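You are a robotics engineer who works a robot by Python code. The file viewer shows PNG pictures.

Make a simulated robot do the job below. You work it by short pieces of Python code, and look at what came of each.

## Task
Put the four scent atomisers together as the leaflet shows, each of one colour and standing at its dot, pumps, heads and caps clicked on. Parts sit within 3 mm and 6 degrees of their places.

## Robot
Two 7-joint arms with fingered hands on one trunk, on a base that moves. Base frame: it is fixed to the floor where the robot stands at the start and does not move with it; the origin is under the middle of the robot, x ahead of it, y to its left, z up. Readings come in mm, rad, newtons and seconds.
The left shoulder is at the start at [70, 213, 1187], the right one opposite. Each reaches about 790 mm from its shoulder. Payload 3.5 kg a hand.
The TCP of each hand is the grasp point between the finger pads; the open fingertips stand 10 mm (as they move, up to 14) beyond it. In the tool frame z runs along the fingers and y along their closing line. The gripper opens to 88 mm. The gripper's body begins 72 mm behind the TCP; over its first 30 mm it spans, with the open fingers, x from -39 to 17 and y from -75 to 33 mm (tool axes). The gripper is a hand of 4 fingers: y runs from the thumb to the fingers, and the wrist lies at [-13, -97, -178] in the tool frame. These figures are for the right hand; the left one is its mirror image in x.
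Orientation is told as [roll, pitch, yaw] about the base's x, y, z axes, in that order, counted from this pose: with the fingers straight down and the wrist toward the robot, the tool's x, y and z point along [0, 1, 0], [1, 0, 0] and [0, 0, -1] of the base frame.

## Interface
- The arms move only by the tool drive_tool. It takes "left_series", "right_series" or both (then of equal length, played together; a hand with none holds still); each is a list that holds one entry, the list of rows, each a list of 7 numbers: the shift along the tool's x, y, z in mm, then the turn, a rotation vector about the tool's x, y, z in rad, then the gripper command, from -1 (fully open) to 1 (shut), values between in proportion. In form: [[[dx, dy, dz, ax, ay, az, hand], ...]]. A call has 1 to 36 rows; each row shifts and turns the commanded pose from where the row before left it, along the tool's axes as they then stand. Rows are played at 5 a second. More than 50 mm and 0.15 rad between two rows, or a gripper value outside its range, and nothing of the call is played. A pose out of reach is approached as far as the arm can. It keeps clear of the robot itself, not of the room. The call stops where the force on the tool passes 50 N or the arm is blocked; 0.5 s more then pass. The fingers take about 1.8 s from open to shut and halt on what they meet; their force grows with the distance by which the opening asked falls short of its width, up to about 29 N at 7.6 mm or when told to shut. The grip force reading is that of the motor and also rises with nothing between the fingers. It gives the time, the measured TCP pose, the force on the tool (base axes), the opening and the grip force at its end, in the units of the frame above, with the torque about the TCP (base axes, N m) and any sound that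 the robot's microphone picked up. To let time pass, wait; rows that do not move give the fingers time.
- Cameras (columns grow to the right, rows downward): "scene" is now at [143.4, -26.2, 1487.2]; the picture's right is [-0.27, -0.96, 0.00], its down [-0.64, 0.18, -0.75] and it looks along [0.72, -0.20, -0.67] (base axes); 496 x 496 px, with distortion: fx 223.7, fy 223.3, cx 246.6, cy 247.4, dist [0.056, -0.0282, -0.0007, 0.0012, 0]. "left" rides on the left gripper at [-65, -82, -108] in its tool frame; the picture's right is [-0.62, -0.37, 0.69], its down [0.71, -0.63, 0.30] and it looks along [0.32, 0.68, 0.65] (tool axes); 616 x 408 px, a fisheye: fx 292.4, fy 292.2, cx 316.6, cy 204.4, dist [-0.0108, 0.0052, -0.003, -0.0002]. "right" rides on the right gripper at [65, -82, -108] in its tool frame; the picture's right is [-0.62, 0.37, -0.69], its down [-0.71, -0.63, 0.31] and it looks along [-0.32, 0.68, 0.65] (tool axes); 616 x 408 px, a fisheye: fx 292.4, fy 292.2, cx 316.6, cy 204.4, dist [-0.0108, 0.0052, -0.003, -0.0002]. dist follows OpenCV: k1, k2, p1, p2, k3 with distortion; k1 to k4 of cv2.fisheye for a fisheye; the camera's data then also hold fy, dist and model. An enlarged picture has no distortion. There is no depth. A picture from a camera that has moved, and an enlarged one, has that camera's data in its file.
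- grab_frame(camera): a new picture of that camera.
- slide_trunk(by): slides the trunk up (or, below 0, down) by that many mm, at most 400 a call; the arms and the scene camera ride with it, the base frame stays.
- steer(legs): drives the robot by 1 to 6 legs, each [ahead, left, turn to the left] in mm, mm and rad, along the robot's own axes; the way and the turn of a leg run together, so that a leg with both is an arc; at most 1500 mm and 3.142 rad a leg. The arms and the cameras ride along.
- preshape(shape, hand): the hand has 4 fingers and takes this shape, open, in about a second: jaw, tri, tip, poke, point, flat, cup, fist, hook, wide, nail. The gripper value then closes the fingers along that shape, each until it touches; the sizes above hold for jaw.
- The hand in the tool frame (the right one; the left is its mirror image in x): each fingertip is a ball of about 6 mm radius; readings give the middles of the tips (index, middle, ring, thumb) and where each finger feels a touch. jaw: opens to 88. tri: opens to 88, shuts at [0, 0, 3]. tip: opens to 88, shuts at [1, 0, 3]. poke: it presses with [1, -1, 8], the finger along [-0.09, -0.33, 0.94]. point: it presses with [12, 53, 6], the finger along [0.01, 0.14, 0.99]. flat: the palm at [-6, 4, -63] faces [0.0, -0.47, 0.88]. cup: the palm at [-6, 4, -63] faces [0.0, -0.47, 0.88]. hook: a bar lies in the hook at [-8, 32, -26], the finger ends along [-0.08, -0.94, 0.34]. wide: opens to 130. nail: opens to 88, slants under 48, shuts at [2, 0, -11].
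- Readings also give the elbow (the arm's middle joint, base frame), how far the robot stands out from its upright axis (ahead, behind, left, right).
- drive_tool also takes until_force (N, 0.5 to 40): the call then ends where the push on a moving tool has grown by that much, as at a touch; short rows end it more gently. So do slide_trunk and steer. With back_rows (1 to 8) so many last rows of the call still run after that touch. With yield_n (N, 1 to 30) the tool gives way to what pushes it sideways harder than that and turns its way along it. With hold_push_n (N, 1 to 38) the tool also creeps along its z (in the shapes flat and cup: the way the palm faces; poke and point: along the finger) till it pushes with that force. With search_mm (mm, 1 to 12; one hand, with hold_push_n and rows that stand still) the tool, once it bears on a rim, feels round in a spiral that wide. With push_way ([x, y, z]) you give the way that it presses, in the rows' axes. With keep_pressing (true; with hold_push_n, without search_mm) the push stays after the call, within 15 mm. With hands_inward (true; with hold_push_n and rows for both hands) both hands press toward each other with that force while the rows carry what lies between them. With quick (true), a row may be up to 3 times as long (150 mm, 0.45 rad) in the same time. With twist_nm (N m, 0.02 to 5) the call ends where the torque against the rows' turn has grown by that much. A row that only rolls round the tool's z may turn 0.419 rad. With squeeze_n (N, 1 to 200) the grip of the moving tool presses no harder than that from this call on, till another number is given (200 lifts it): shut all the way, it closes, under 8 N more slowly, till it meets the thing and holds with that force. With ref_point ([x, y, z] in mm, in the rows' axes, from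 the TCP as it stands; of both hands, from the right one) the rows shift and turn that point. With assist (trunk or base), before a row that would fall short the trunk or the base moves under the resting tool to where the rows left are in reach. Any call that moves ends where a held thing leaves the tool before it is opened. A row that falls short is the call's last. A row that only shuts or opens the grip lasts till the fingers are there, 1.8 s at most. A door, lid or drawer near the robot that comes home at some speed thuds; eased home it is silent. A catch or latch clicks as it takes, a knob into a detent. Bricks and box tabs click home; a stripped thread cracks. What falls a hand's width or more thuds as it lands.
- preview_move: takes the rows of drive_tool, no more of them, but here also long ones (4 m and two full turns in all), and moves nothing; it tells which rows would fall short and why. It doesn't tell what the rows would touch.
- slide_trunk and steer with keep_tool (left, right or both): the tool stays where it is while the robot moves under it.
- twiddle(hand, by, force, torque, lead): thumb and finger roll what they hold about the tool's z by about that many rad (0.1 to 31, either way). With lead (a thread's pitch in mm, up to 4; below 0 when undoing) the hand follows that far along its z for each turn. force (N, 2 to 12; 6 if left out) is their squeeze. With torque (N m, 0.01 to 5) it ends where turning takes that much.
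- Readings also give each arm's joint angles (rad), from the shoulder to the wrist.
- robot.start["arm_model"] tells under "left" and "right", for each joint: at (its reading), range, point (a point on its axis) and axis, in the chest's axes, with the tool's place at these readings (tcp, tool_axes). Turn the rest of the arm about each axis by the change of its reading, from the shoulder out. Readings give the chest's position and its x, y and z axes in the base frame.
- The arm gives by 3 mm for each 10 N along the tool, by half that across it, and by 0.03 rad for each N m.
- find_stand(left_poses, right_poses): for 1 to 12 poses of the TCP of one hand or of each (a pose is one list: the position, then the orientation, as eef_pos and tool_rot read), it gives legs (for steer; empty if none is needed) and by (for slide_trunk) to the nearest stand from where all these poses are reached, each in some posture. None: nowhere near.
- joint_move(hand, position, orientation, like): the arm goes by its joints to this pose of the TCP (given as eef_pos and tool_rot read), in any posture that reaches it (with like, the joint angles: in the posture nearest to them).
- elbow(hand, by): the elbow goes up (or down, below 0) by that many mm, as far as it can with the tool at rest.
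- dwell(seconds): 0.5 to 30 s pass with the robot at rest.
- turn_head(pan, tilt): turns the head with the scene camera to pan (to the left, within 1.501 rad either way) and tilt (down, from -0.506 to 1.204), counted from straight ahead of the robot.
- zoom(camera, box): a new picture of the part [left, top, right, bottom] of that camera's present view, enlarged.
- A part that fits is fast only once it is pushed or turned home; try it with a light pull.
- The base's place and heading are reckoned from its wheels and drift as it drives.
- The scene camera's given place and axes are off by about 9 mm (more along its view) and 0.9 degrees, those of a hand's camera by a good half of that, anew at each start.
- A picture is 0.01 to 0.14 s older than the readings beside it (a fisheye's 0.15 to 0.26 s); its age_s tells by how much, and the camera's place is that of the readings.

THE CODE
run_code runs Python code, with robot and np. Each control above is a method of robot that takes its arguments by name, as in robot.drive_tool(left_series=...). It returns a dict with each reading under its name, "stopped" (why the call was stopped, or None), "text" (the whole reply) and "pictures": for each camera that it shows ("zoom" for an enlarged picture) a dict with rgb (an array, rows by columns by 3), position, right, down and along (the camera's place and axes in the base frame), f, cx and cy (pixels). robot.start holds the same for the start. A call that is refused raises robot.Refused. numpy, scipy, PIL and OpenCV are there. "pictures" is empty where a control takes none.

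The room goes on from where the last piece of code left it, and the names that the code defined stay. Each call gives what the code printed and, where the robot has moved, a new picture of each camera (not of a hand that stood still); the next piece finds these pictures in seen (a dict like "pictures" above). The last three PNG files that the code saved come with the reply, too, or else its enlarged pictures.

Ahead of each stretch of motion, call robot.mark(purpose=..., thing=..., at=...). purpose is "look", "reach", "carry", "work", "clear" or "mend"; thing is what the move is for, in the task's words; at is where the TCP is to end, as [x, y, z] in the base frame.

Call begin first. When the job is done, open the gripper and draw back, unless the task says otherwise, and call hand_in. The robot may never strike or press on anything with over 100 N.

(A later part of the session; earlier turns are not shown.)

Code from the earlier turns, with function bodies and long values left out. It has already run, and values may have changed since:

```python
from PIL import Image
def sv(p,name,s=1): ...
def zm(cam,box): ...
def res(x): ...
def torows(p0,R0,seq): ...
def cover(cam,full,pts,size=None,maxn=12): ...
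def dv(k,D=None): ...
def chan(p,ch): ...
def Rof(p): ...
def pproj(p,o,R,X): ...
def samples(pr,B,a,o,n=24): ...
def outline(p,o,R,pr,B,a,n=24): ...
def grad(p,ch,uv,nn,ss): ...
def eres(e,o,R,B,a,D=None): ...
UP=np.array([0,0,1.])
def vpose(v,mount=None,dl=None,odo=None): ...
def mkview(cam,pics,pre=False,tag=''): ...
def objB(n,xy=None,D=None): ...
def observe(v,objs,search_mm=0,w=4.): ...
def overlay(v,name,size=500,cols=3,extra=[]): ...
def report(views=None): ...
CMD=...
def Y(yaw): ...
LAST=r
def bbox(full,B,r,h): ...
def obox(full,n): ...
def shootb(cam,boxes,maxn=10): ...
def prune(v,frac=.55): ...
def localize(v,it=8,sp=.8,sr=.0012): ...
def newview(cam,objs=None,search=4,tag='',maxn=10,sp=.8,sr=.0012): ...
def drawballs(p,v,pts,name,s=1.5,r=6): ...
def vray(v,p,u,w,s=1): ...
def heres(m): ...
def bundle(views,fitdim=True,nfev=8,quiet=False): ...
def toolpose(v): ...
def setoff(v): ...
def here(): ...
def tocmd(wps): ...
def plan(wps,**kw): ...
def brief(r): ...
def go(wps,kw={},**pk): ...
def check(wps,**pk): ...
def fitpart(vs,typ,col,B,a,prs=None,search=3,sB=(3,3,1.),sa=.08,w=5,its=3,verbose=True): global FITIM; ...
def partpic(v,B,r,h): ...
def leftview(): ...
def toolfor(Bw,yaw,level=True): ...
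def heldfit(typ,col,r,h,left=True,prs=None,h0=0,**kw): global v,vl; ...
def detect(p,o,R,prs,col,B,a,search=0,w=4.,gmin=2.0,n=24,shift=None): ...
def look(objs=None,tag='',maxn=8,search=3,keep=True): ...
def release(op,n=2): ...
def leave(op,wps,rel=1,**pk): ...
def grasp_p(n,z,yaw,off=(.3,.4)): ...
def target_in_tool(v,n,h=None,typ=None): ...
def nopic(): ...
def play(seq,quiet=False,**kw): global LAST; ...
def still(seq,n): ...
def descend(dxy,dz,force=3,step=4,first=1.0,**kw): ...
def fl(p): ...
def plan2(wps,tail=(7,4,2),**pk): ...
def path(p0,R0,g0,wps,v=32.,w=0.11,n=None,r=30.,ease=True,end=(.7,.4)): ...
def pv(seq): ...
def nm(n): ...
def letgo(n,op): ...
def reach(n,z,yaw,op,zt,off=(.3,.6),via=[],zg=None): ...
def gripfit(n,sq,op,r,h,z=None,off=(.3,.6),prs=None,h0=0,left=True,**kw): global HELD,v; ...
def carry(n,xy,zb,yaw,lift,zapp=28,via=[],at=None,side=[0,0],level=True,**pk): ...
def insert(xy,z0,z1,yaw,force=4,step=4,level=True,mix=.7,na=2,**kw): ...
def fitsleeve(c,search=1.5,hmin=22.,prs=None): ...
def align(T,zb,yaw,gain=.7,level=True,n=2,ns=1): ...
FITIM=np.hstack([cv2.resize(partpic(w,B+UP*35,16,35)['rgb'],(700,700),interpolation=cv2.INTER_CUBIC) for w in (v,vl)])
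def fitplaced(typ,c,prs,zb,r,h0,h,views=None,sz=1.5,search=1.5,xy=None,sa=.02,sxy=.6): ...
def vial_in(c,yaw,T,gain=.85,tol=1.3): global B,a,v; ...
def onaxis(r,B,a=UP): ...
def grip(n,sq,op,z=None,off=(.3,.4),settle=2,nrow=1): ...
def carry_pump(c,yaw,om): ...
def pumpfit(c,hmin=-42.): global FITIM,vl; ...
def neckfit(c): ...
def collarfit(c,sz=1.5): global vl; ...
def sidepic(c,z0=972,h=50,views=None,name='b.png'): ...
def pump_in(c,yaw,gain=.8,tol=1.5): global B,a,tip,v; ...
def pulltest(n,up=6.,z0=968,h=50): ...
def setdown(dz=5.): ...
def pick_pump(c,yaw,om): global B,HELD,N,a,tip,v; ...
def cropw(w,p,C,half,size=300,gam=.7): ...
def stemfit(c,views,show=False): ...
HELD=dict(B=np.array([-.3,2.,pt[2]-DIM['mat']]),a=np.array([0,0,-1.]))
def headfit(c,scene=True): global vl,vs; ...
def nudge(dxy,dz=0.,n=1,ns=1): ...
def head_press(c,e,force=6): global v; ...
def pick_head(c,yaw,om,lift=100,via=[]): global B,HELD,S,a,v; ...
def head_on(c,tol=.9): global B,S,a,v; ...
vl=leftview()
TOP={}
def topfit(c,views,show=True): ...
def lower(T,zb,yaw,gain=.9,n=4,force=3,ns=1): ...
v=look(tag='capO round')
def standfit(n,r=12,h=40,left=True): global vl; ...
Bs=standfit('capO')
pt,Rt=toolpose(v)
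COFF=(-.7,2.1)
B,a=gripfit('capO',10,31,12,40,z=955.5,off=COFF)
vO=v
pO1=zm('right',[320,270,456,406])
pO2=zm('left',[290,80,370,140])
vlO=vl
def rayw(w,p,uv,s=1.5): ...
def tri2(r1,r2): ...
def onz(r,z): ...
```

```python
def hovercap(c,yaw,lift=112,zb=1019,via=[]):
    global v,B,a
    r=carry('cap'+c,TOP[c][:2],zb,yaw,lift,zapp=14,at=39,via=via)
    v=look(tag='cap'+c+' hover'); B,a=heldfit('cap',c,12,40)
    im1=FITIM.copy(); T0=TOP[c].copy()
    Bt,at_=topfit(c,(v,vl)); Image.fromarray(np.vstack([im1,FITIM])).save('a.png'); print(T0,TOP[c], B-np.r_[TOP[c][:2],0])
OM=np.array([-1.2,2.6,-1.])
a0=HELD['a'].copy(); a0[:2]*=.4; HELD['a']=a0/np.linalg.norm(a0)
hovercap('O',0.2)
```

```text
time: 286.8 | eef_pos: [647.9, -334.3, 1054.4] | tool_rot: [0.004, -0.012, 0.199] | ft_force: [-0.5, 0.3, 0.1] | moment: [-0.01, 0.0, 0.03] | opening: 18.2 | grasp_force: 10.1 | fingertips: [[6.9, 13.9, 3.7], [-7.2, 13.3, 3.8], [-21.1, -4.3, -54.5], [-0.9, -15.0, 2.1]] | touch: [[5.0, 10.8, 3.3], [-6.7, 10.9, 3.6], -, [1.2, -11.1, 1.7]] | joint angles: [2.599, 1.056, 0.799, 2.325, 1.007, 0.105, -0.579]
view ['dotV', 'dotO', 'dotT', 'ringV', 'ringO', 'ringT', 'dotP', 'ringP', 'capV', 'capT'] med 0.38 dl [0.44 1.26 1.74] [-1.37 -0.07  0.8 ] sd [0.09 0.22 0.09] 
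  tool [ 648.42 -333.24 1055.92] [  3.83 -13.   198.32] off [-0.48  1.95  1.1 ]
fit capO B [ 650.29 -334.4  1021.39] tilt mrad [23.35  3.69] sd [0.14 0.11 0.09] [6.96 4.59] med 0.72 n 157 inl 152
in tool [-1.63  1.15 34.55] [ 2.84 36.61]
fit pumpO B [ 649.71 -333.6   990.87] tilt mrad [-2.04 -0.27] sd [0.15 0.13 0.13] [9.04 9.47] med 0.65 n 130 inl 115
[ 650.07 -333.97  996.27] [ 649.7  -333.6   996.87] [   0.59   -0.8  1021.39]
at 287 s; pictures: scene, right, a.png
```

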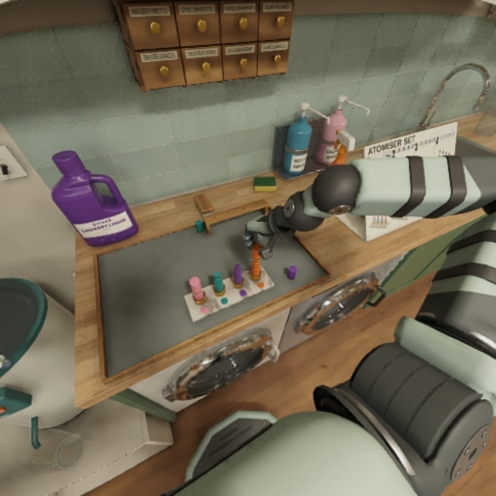

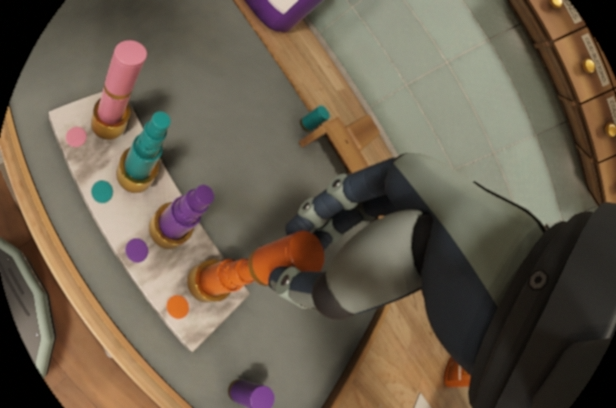

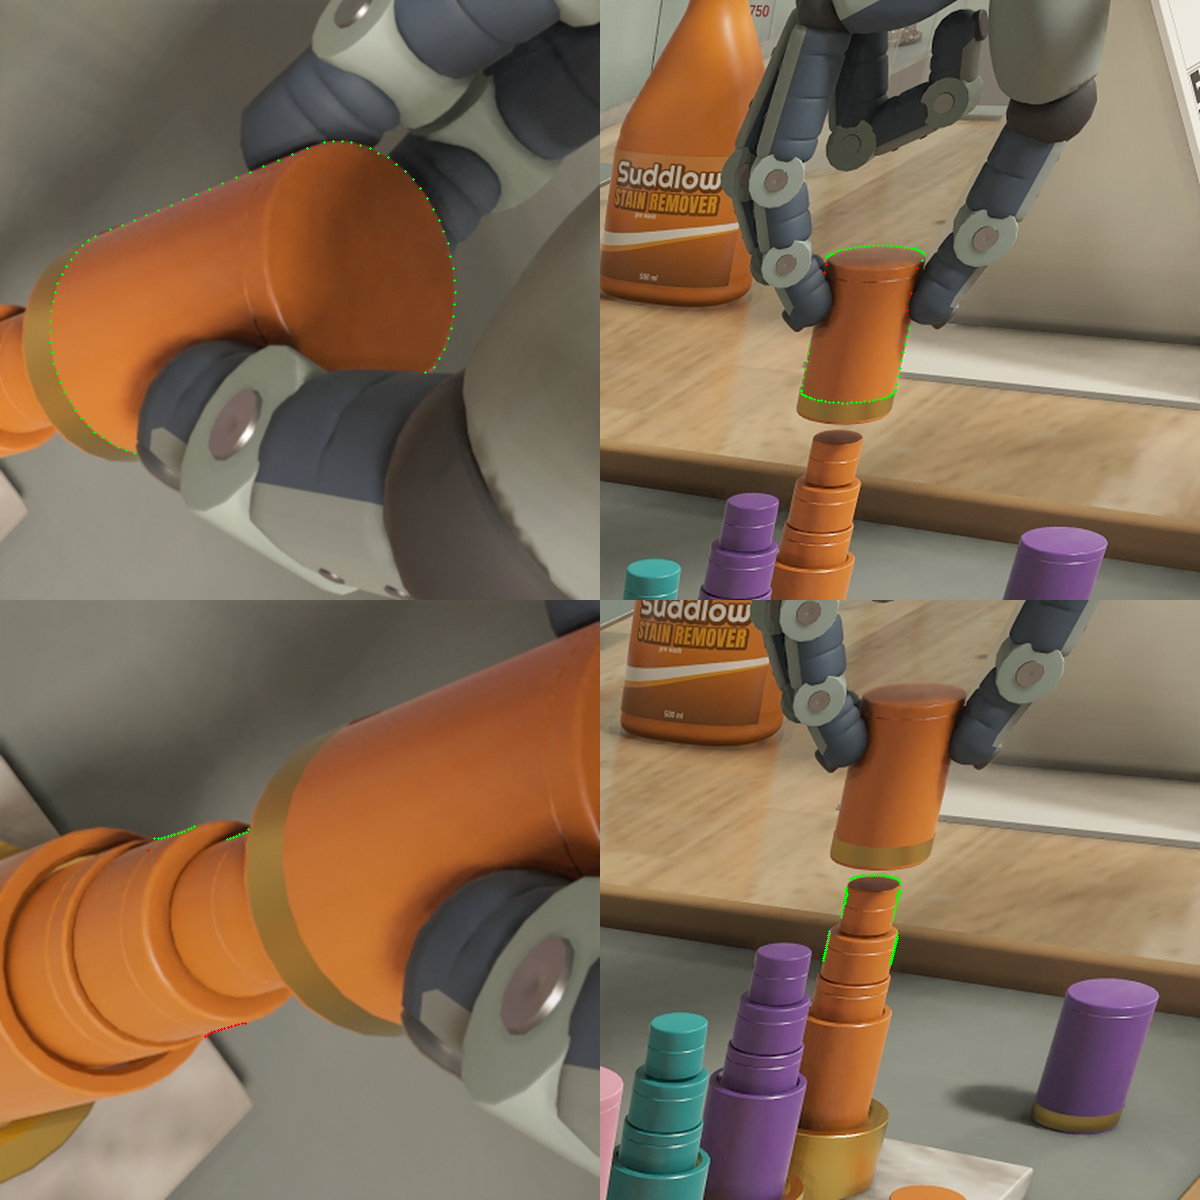

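```python
TO=np.array([649.8,-333.8])
r=lower(TO+[0,-.6],1008,0.2)
v=look(tag='capO low'); B,a=heldfit('cap','O',12,40); print(B[:2]-TO)
```

```text
time: 288.3 | eef_pos: [646.2, -334.1, 1040.8] | tool_rot: [0.003, -0.033, 0.2] | ft_force: [0.0, 0.4, 0.0] | moment: [0.01, 0.04, -0.02] | opening: 18.2 | grasp_force: 10.3 | fingertips: [[6.9, 13.9, 3.7], [-7.2, 13.3, 3.8], [-21.1, -4.3, -54.5], [-0.9, -15.0, 2.1]] | touch: [[5.1, 11.3, 3.0], [-6.5, 11.1, 3.4], -, [1.8, -10.6, 2.3]] | joint angles: [2.548, 1.094, 0.813, 2.356, 1.002, 0.178, -0.595]
view ['dotV', 'dotO', 'dotT', 'ringV', 'ringO', 'ringT', 'dotP', 'ringP', 'capT'] med 0.35 dl [0.61 0.   0.51] [ 0.49 -0.55 -1.61] sd [0.09 0.3  0.16] 
  tool [ 646.86 -333.9  1040.76] [  2.33 -35.01 199.19] off [-0.8   1.43 -0.63]
fit capO B [ 649.59 -334.85 1006.55] tilt mrad [-13.24   3.11] sd [0.13 0.1  0.09] [6.84 4.27] med 0.35 n 154 inl 150
in tool [-1.55  1.29 34.27] [ 7.99 22.65]
[-0.21 -1.05]
at 288 s; pictures: scene, right, a.png
```

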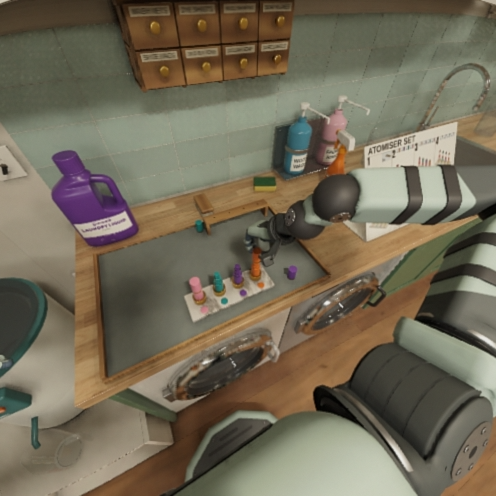

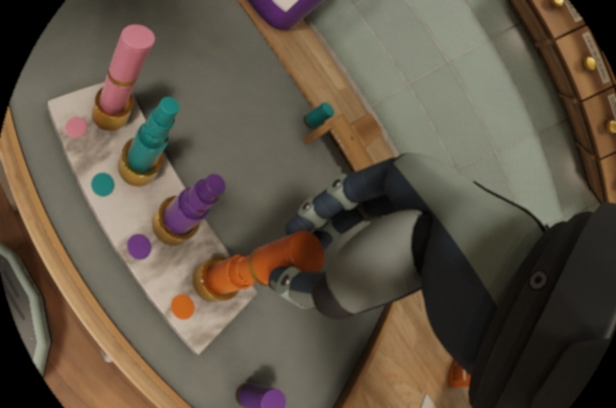

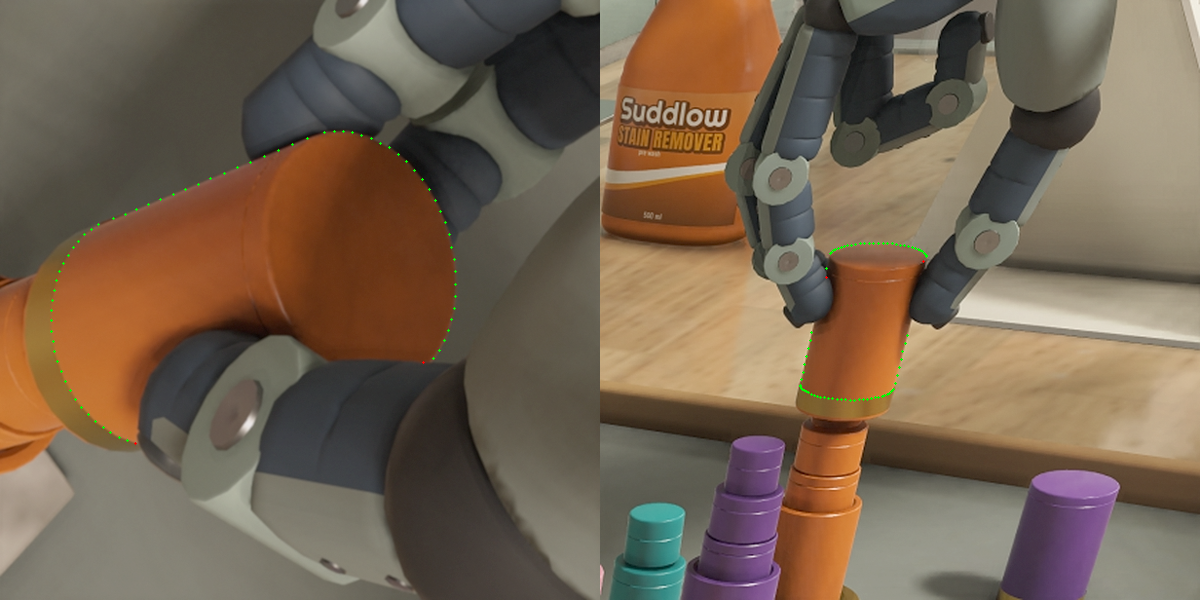

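```python
def presscap(c,dxy,T):
    global v,B,a
    dz=B[2]-976.0
    robot.mark(purpose='work',thing=nm('cap'+c),at=fl(here()[0]-[0,0,B[2]-980]))
    r=descend(dxy,dz,force=7,step=3,first=.5)
    print(LAST['stopped'], 'snap' in LAST['text'])
    v=look(tag='cap'+c+' pressed'); B,a=heldfit('cap',c,12,40); print(B[:2]-T)
presscap('O',[.3,.8],TO)
```

```text
time: 291.2 | eef_pos: [648.2, -332.1, 1014.3] | tool_rot: [0.003, -0.036, 0.201] | ft_force: [0.2, -0.9, 4.5] | moment: [-0.03, -0.01, 0.02] | opening: 18.4 | grasp_force: 10.1 | fingertips: [[6.8, 13.3, 3.2], [-7.2, 13.3, 3.8], [-21.6, -2.9, -55.0], [-0.9, -15.0, 2.1]] | touch: [[5.5, 10.5, 3.3], [-6.0, 10.9, 3.5], -, [-0.3, -10.3, 2.1]] | joint angles: [2.471, 1.096, 0.775, 2.361, 0.937, 0.272, -0.623] | heard: snap
None True
view ['dotV', 'dotO', 'dotT', 'ringV', 'ringO', 'ringT', 'dotP', 'ringP'] med 0.36 dl [ 1.56 -0.03  0.66] [-1.08 -1.8  -0.29] sd [0.45 0.3  0.22] 
  tool [ 647.62 -331.91 1013.33] [  2.   -37.38 198.33] off [-0.34  2.62  2.49]
fit capO B [ 649.89 -333.39  980.2 ] tilt mrad [-3.01  8.84] sd [0.14 0.1  0.1 ] [7.42 4.32] med 0.41 n 155 inl 154
in tool [-1.96  0.69 33.17] [11.26 36.16]
[0.09 0.41]
at 291 s; pictures: scene, right, a.png
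```

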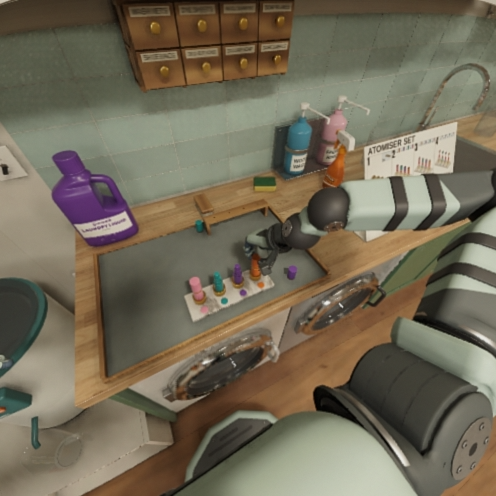

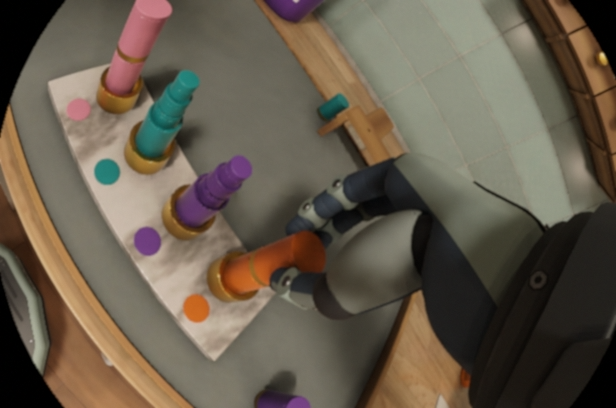

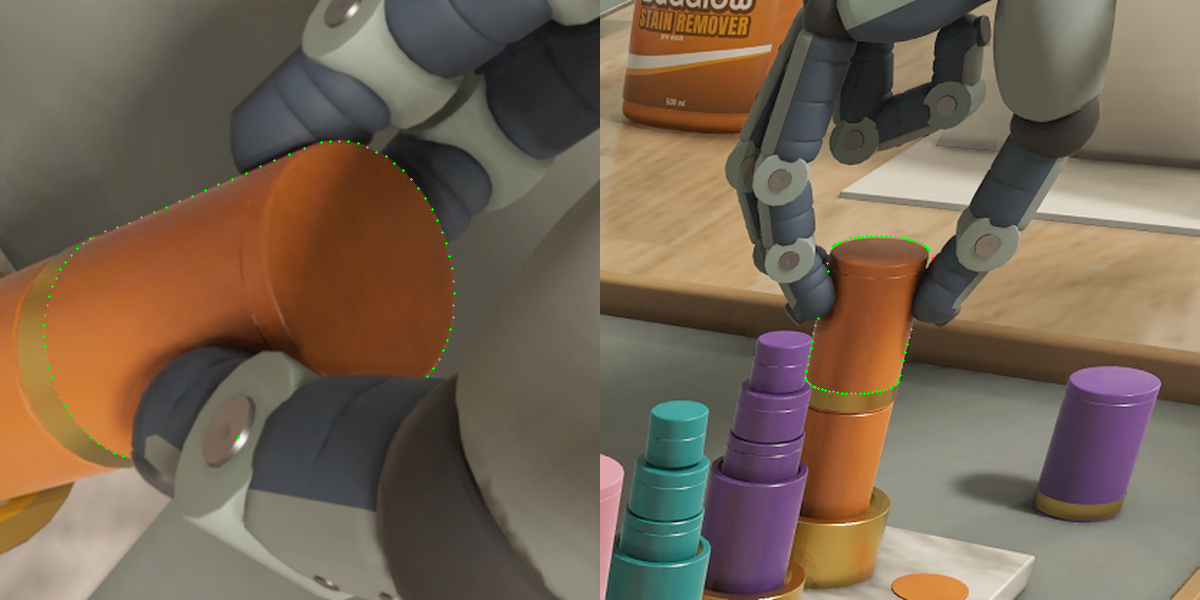

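```python
pulltest('capO',8.,z0=940,h=80)
```

```text
time: 292.0 | eef_pos: [645.5, -334.2, 1018.3] | tool_rot: [0.002, -0.034, 0.201] | ft_force: [-0.4, -0.8, -1.3] | moment: [-0.01, -0.02, 0.01] | opening: 18.5 | grasp_force: 9.5 | fingertips: [[7.3, 14.0, 3.1], [-7.2, 13.3, 3.8], [-21.6, -2.9, -55.0], [-0.9, -15.0, 2.1]] | touch: [[5.4, 10.5, 2.8], [-6.0, 10.6, 3.1], -, [1.2, -11.8, 2.3]] | joint angles: [2.489, 1.096, 0.778, 2.365, 0.953, 0.255, -0.616]
at 292 s; pictures: scene, right, a.png
```

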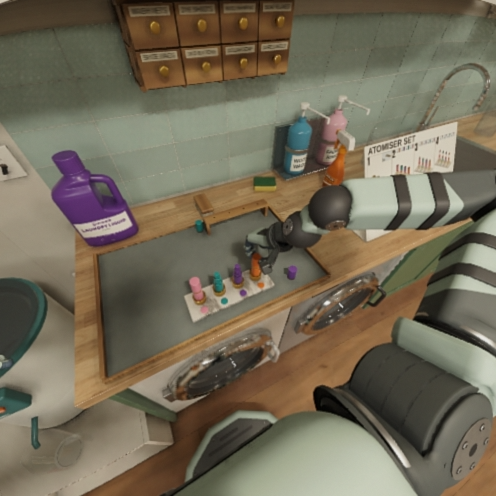

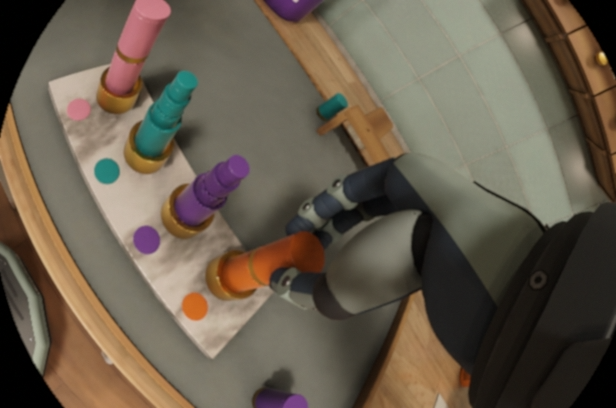

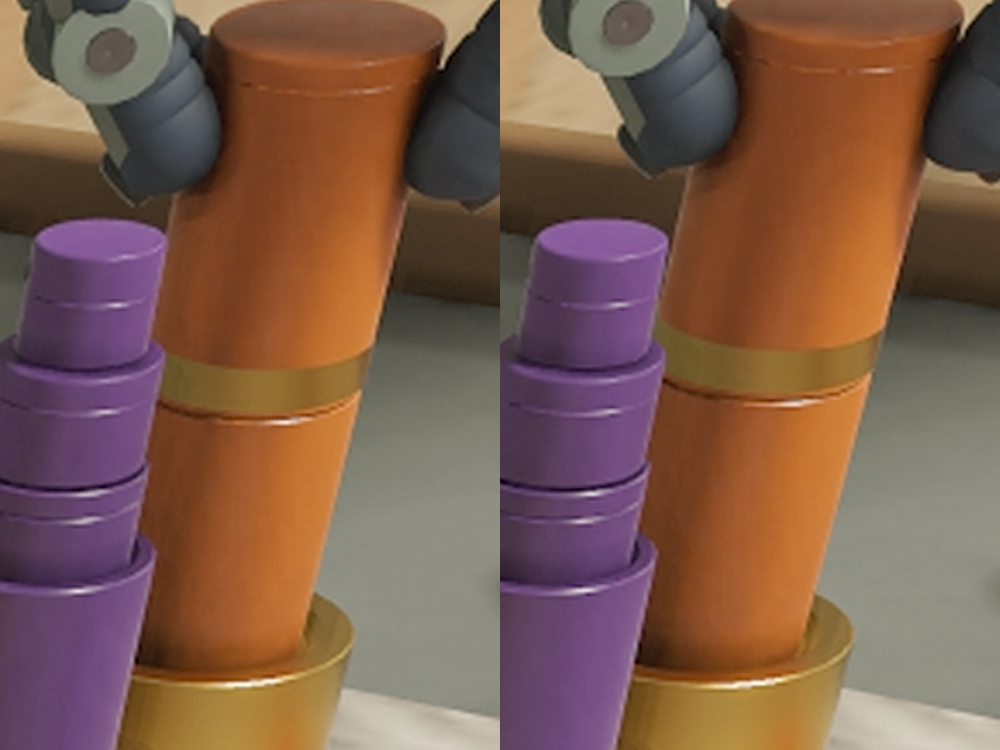

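```python
setdown(5.5); letgo('capO',36)
def tryreach(n,z,yaw,op,zt,off,zg=None,via=[]):
    g=grasp_p(n,z,yaw,off); p0,R0=here()
    wp=[([p0[0],p0[1],zt],None,None)]+via+[([g[0],g[1],zg or zt],Y(yaw),op),(g,None,None)]
    return robot.preview_move(right_series=[torows(*CMD['right'],plan2(wp,r=22))])['text'].split('\nright fingertips')[0]
for yw in (.3,.2,0,-.2): print(yw,tryreach('capV',958,yw,39,1052,COFF,zg=1030))
```

```text
time: 292.7 | eef_pos: [646.8, -333.2, 1014.9] | tool_rot: [0.003, -0.035, 0.2] | ft_force: [-0.2, 0.8, 2.4] | moment: [0.04, -0.01, -0.01] | opening: 18.5 | grasp_force: 9.6 | fingertips: [[7.3, 14.0, 3.1], [-7.2, 13.3, 3.8], [-21.6, -2.9, -55.0], [-0.9, -15.0, 2.1]] | touch: [[5.2, 11.8, 2.6], [-6.1, 11.2, 3.3], -, [0.4, -10.6, 1.4]] | joint angles: [2.478, 1.098, 0.773, 2.367, 0.942, 0.271, -0.62]
0.3 every row is in reach
0.2 every row is in reach
0 every row is in reach
-0.2 every row is in reach
at 294 s; pictures: scene, right
```

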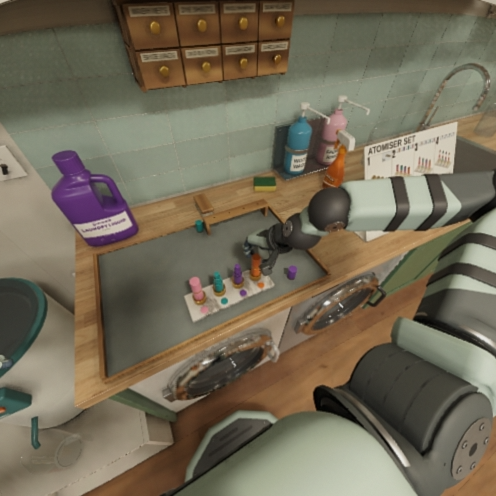

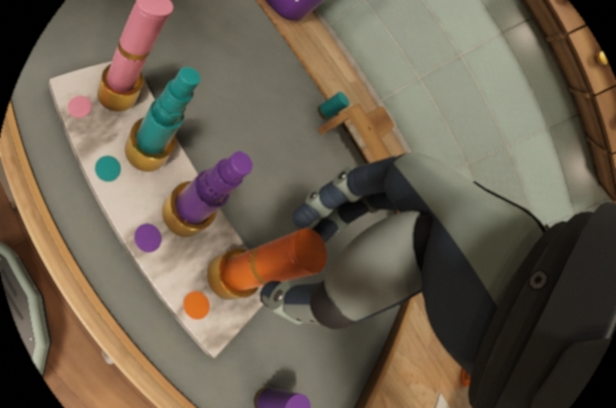

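```python
OM=np.array([-.5,2.0,-.8])
r=reach('capV',958,0.1,39,1052,off=COFF,zg=1035)
v=look(tag='capV round'); print(target_in_tool(v,'capV'))
Bs=standfit('capV'); pt,Rt=toolpose(v); print(Rt.T@(np.r_[Bs[:2],pt[2]]-pt))
```

```text
time: 297.0 | eef_pos: [602.4, -430.4, 959.4] | tool_rot: [0.0, 0.003, 0.106] | ft_force: [-0.6, 0.0, 0.1] | moment: [0.0, 0.0, 0.02] | opening: 38.4 | grasp_force: 0.1 | fingertips: [[7.8, 25.5, 2.9], [-7.8, 24.6, 3.1], [-20.8, -6.2, -47.1], [-0.4, -25.9, 2.3]] | joint angles: [2.564, 1.641, 0.674, 2.353, 1.14, 0.342, -1.026]
view ['dotO', 'capV', 'ringO', 'dotV', 'ringV'] med 0.42 dl [1.22 0.83 1.36] [-0.03 -1.06  2.76] sd [0.3  0.3  0.21] 
  tool [ 604.01 -430.4   960.28] [  0.69   2.44 106.95] off [0.11 1.57 1.48]
[-0.22  1.53 -0.  ]
fit capV B [ 605.6  -430.39  919.92] tilt mrad [-0.32 -1.24] sd [0.1  0.09 0.1 ] [3.58 3.08] med 0.44 n 189 inl 186
[-0.16  1.58 -0.  ]
at 297 s; pictures: scene, right, a.png
```

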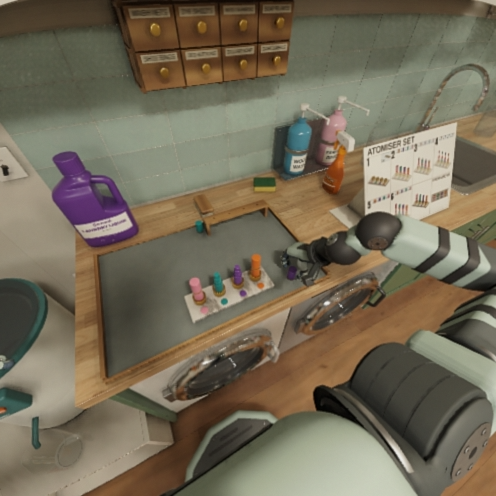

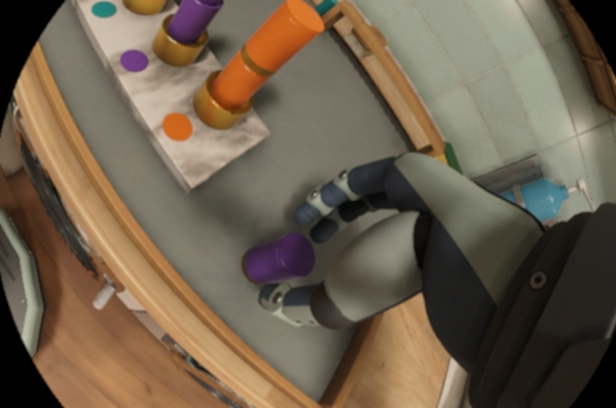

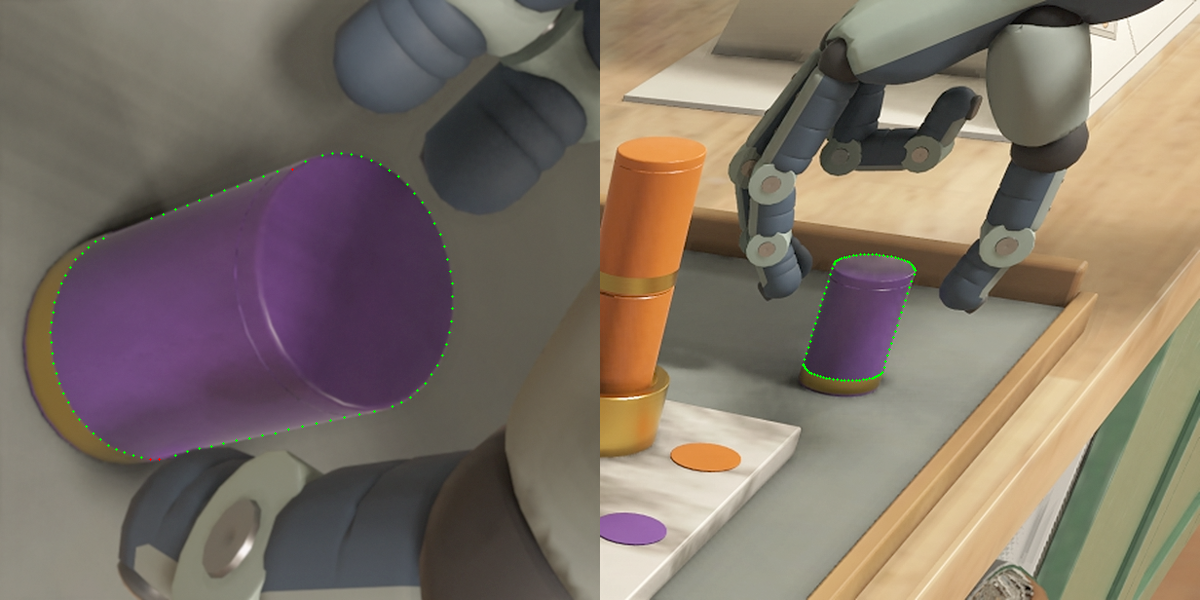

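```python
B,a=gripfit('capV',10,31,12,40,z=955.5,off=(-.5,2.1))
```

```text
time: 298.8 | eef_pos: [603.2, -431.2, 953.9] | tool_rot: [0.0, 0.001, 0.106] | ft_force: [-0.1, 0.1, 1.7] | mean force: [0.04, -0.15, 0.28] | moment: [0.02, 0.02, 0.03] | opening: 17.1 | grasp_force: 9.7 | fingertips: [[8.0, 14.0, 2.4], [-7.6, 12.7, 3.0], [-21.3, -6.1, -51.2], [0.1, -15.7, 2.2]] | touch: [[7.7, 9.8, 3.1], [-4.1, 10.3, 2.0], -, [1.3, -12.0, 1.4]] | joint angles: [2.555, 1.648, 0.663, 2.349, 1.124, 0.354, -1.042]
view ['dotO', 'ringO', 'dotV', 'ringV'] med 0.47 dl [ 0.62  0.02 -0.31] [ 0.29 -0.83  1.73] sd [0.36 0.36 0.39] 
  tool [ 603.36 -431.    953.36] [  1.31   2.54 106.26] off [ 0.06  0.76 -0.67]
fit capV B [ 604.5  -430.43  920.4 ] tilt mrad [-0.19 16.46] sd [0.12 0.11 0.11] [6.08 4.35] med 0.40 n 165 inl 159
in tool [ 0.4   1.28 32.96] [17.7  -0.99]
at 299 s; pictures: scene, right, a.png
```

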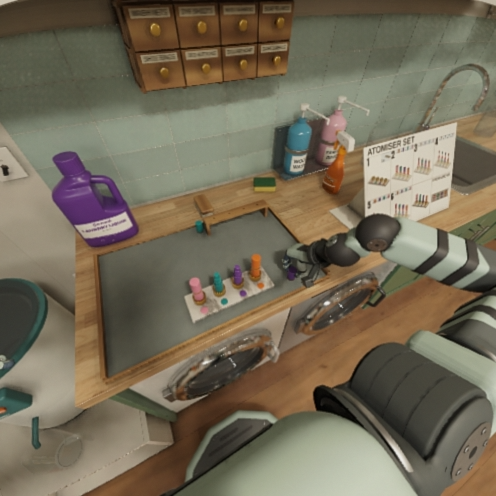

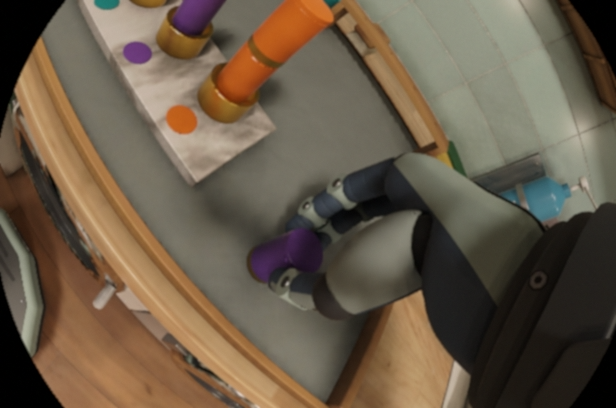

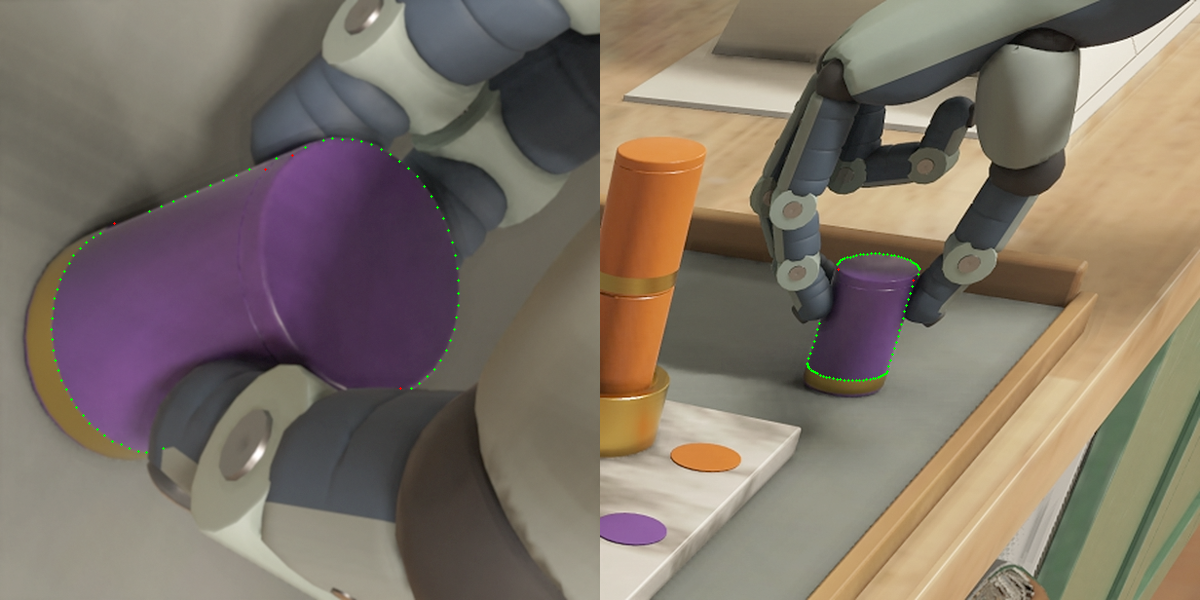

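```python
OM=np.array([-.6,2.0,.2])
a0=HELD['a'].copy(); a0[:2]*=.6; HELD['a']=a0/np.linalg.norm(a0)
hovercap('V',0.2,lift=116,zb=1020)
```

```text
time: 301.0 | eef_pos: [623.1, -351.7, 1070.2] | tool_rot: [0.001, 0.002, 0.157] | ft_force: [0.9, -0.8, -0.8] | moment: [0.0, 0.0, -0.03] | opening: 2.0 | grasp_force: 0.0 | fingertips: [[8.2, 7.8, 3.2], [-6.8, 6.5, 2.4], [-20.5, -5.9, -46.8], [0.2, -9.4, 2.4]] | joint angles: [2.62, 1.162, 0.925, 2.382, 1.185, 0.04, -0.546] | heard: thud | stopped in row 9 (right hand): the held thing left the tool; the commanded pose is now the measured one
view ['dotO', 'dotT', 'ringO', 'ringT', 'ringP', 'capT'] med 0.59 dl [1.13 1.01 0.93] [-1.77  2.05 -3.18] sd [0.13 0.5  0.23] 
  tool [ 625.82 -349.95 1069.92] [ -2.15   6.14 154.24] off [-2.04  3.28  1.61]
fit capV B [ 628.68 -349.01 1036.96] tilt mrad [ 6.15 14.25] sd [1.58 2.93 1.  ] [54.73 78.72] med 2.88 n 5 inl 3
in tool [ 0.57  3.17 32.95] [10.99  2.13]
fit pumpV B [ 650.73 -277.53  990.31] tilt mrad [4.73 0.76] sd [0.13 0.12 0.11] [8.05 7.02] med 0.62 n 174 inl 135
[ 650.8  -278.43  995.83] [ 650.76 -277.53  996.31] [ -22.08  -71.48 1036.96]
at 304 s; pictures: scene, right, a.png
```

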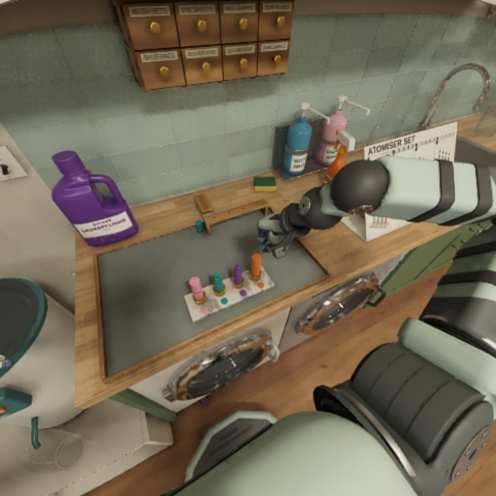

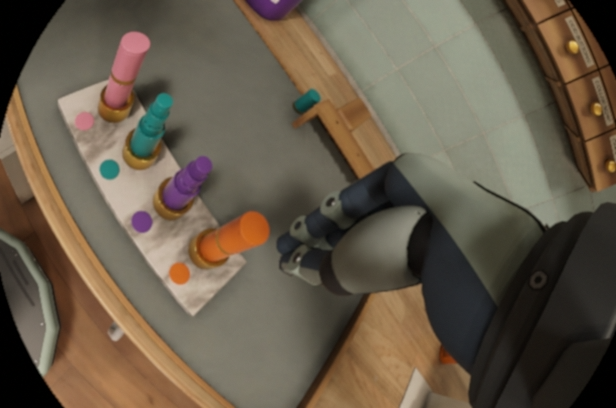

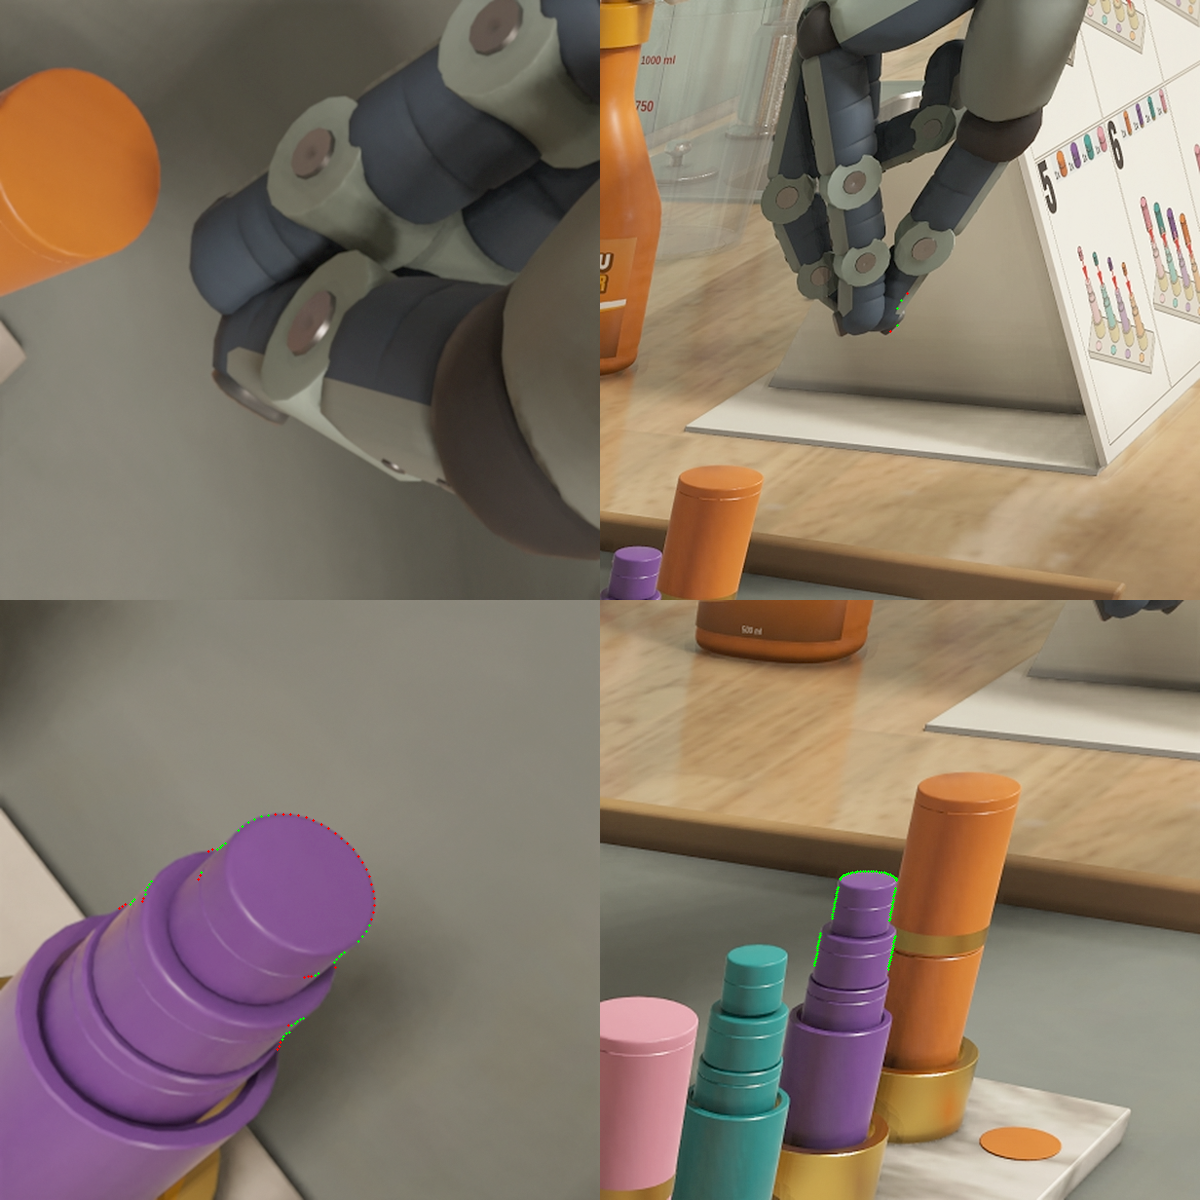

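```python
print(LAST['text'])
pz=zm('scene',[165,360,248,443]); sv(pz,'a.png',1.6)
pz2=zm('scene',[100,300,350,496]); sv(pz2,'b.png',1.8)
sv(robot.grab_frame(camera='left')['pictures']['left'],'c.png',2)
print({k:v_ for k,v_ in pz.items() if k!='rgb'})
```

```text
time: 301.0
left_eef_pos: [550.2, 166.2, 1086.7]
left_tool_rot: [-0.755, -0.104, -0.45]
left_ft_force: [-0.2, 0.8, -0.3]
left_moment: [0.03, 0.0, 0.0]
left_opening: 87.7
left_grasp_force: 0.2
left_shape: jaw
left_fingertips: [[-3.6, 48.9, 1.6], [8.5, 50.7, 2.4], [23.3, 50.5, 0.1], [0.0, -50.0, 1.2]]
left_joint angles: [2.571, 1.826, 1.023, 2.168, 1.136, -0.66, -1.04]
left_elbow: [264.3, 406.6, 1137.0]
right_eef_pos: [623.1, -351.7, 1070.2]
right_tool_rot: [0.001, 0.002, 0.157]
right_ft_force: [0.9, -0.8, -0.8]
right_moment: [0.0, 0.0, -0.03]
right_opening: 2.0
right_grasp_force: 0.0
right_shape: tri
right_fingertips: [[8.2, 7.8, 3.2], [-6.8, 6.5, 2.4], [-20.5, -5.9, -46.8], [0.2, -9.4, 2.4]]
right_joint angles: [2.62, 1.162, 0.925, 2.382, 1.185, 0.04, -0.546]
right_elbow: [361.8, -572.1, 1298.4]
right joints allow a turn about the tool's z of: [4.014, -3.316]
trunk travel left (down, up): [-750.0, 90.0]
robot x, y, heading: [207.2, -92.6, 0.0]
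stands out: [457.0, 265.0, 568.0, 546.0]
chest position: [209.6, -97.9, 1186.7]
chest axes: [[1.0, 0.0003, -0.0006], [-0.0003, 1.0, 0.0015], [0.0006, -0.0015, 1.0]]
head pan, tilt: [-0.497, 0.852]
heard: thud
stopped in row 9 (right hand): the held thing left the tool; the commanded pose is now the measured one
{'position': array([ 337.3, -137.4, 1476.3]), 'right': array([-0.48, -0.88,  0.  ]), 'down': array([-0.66,  0.36, -0.66]), 'along': array([ 0.58, -0.31, -0.75]), 'f': 1357.3, 'cx': 488.2, 'cy': -669.9, 'age_s': 0.04}
at 304 s; pictures: a.png, b.png, c.png
```

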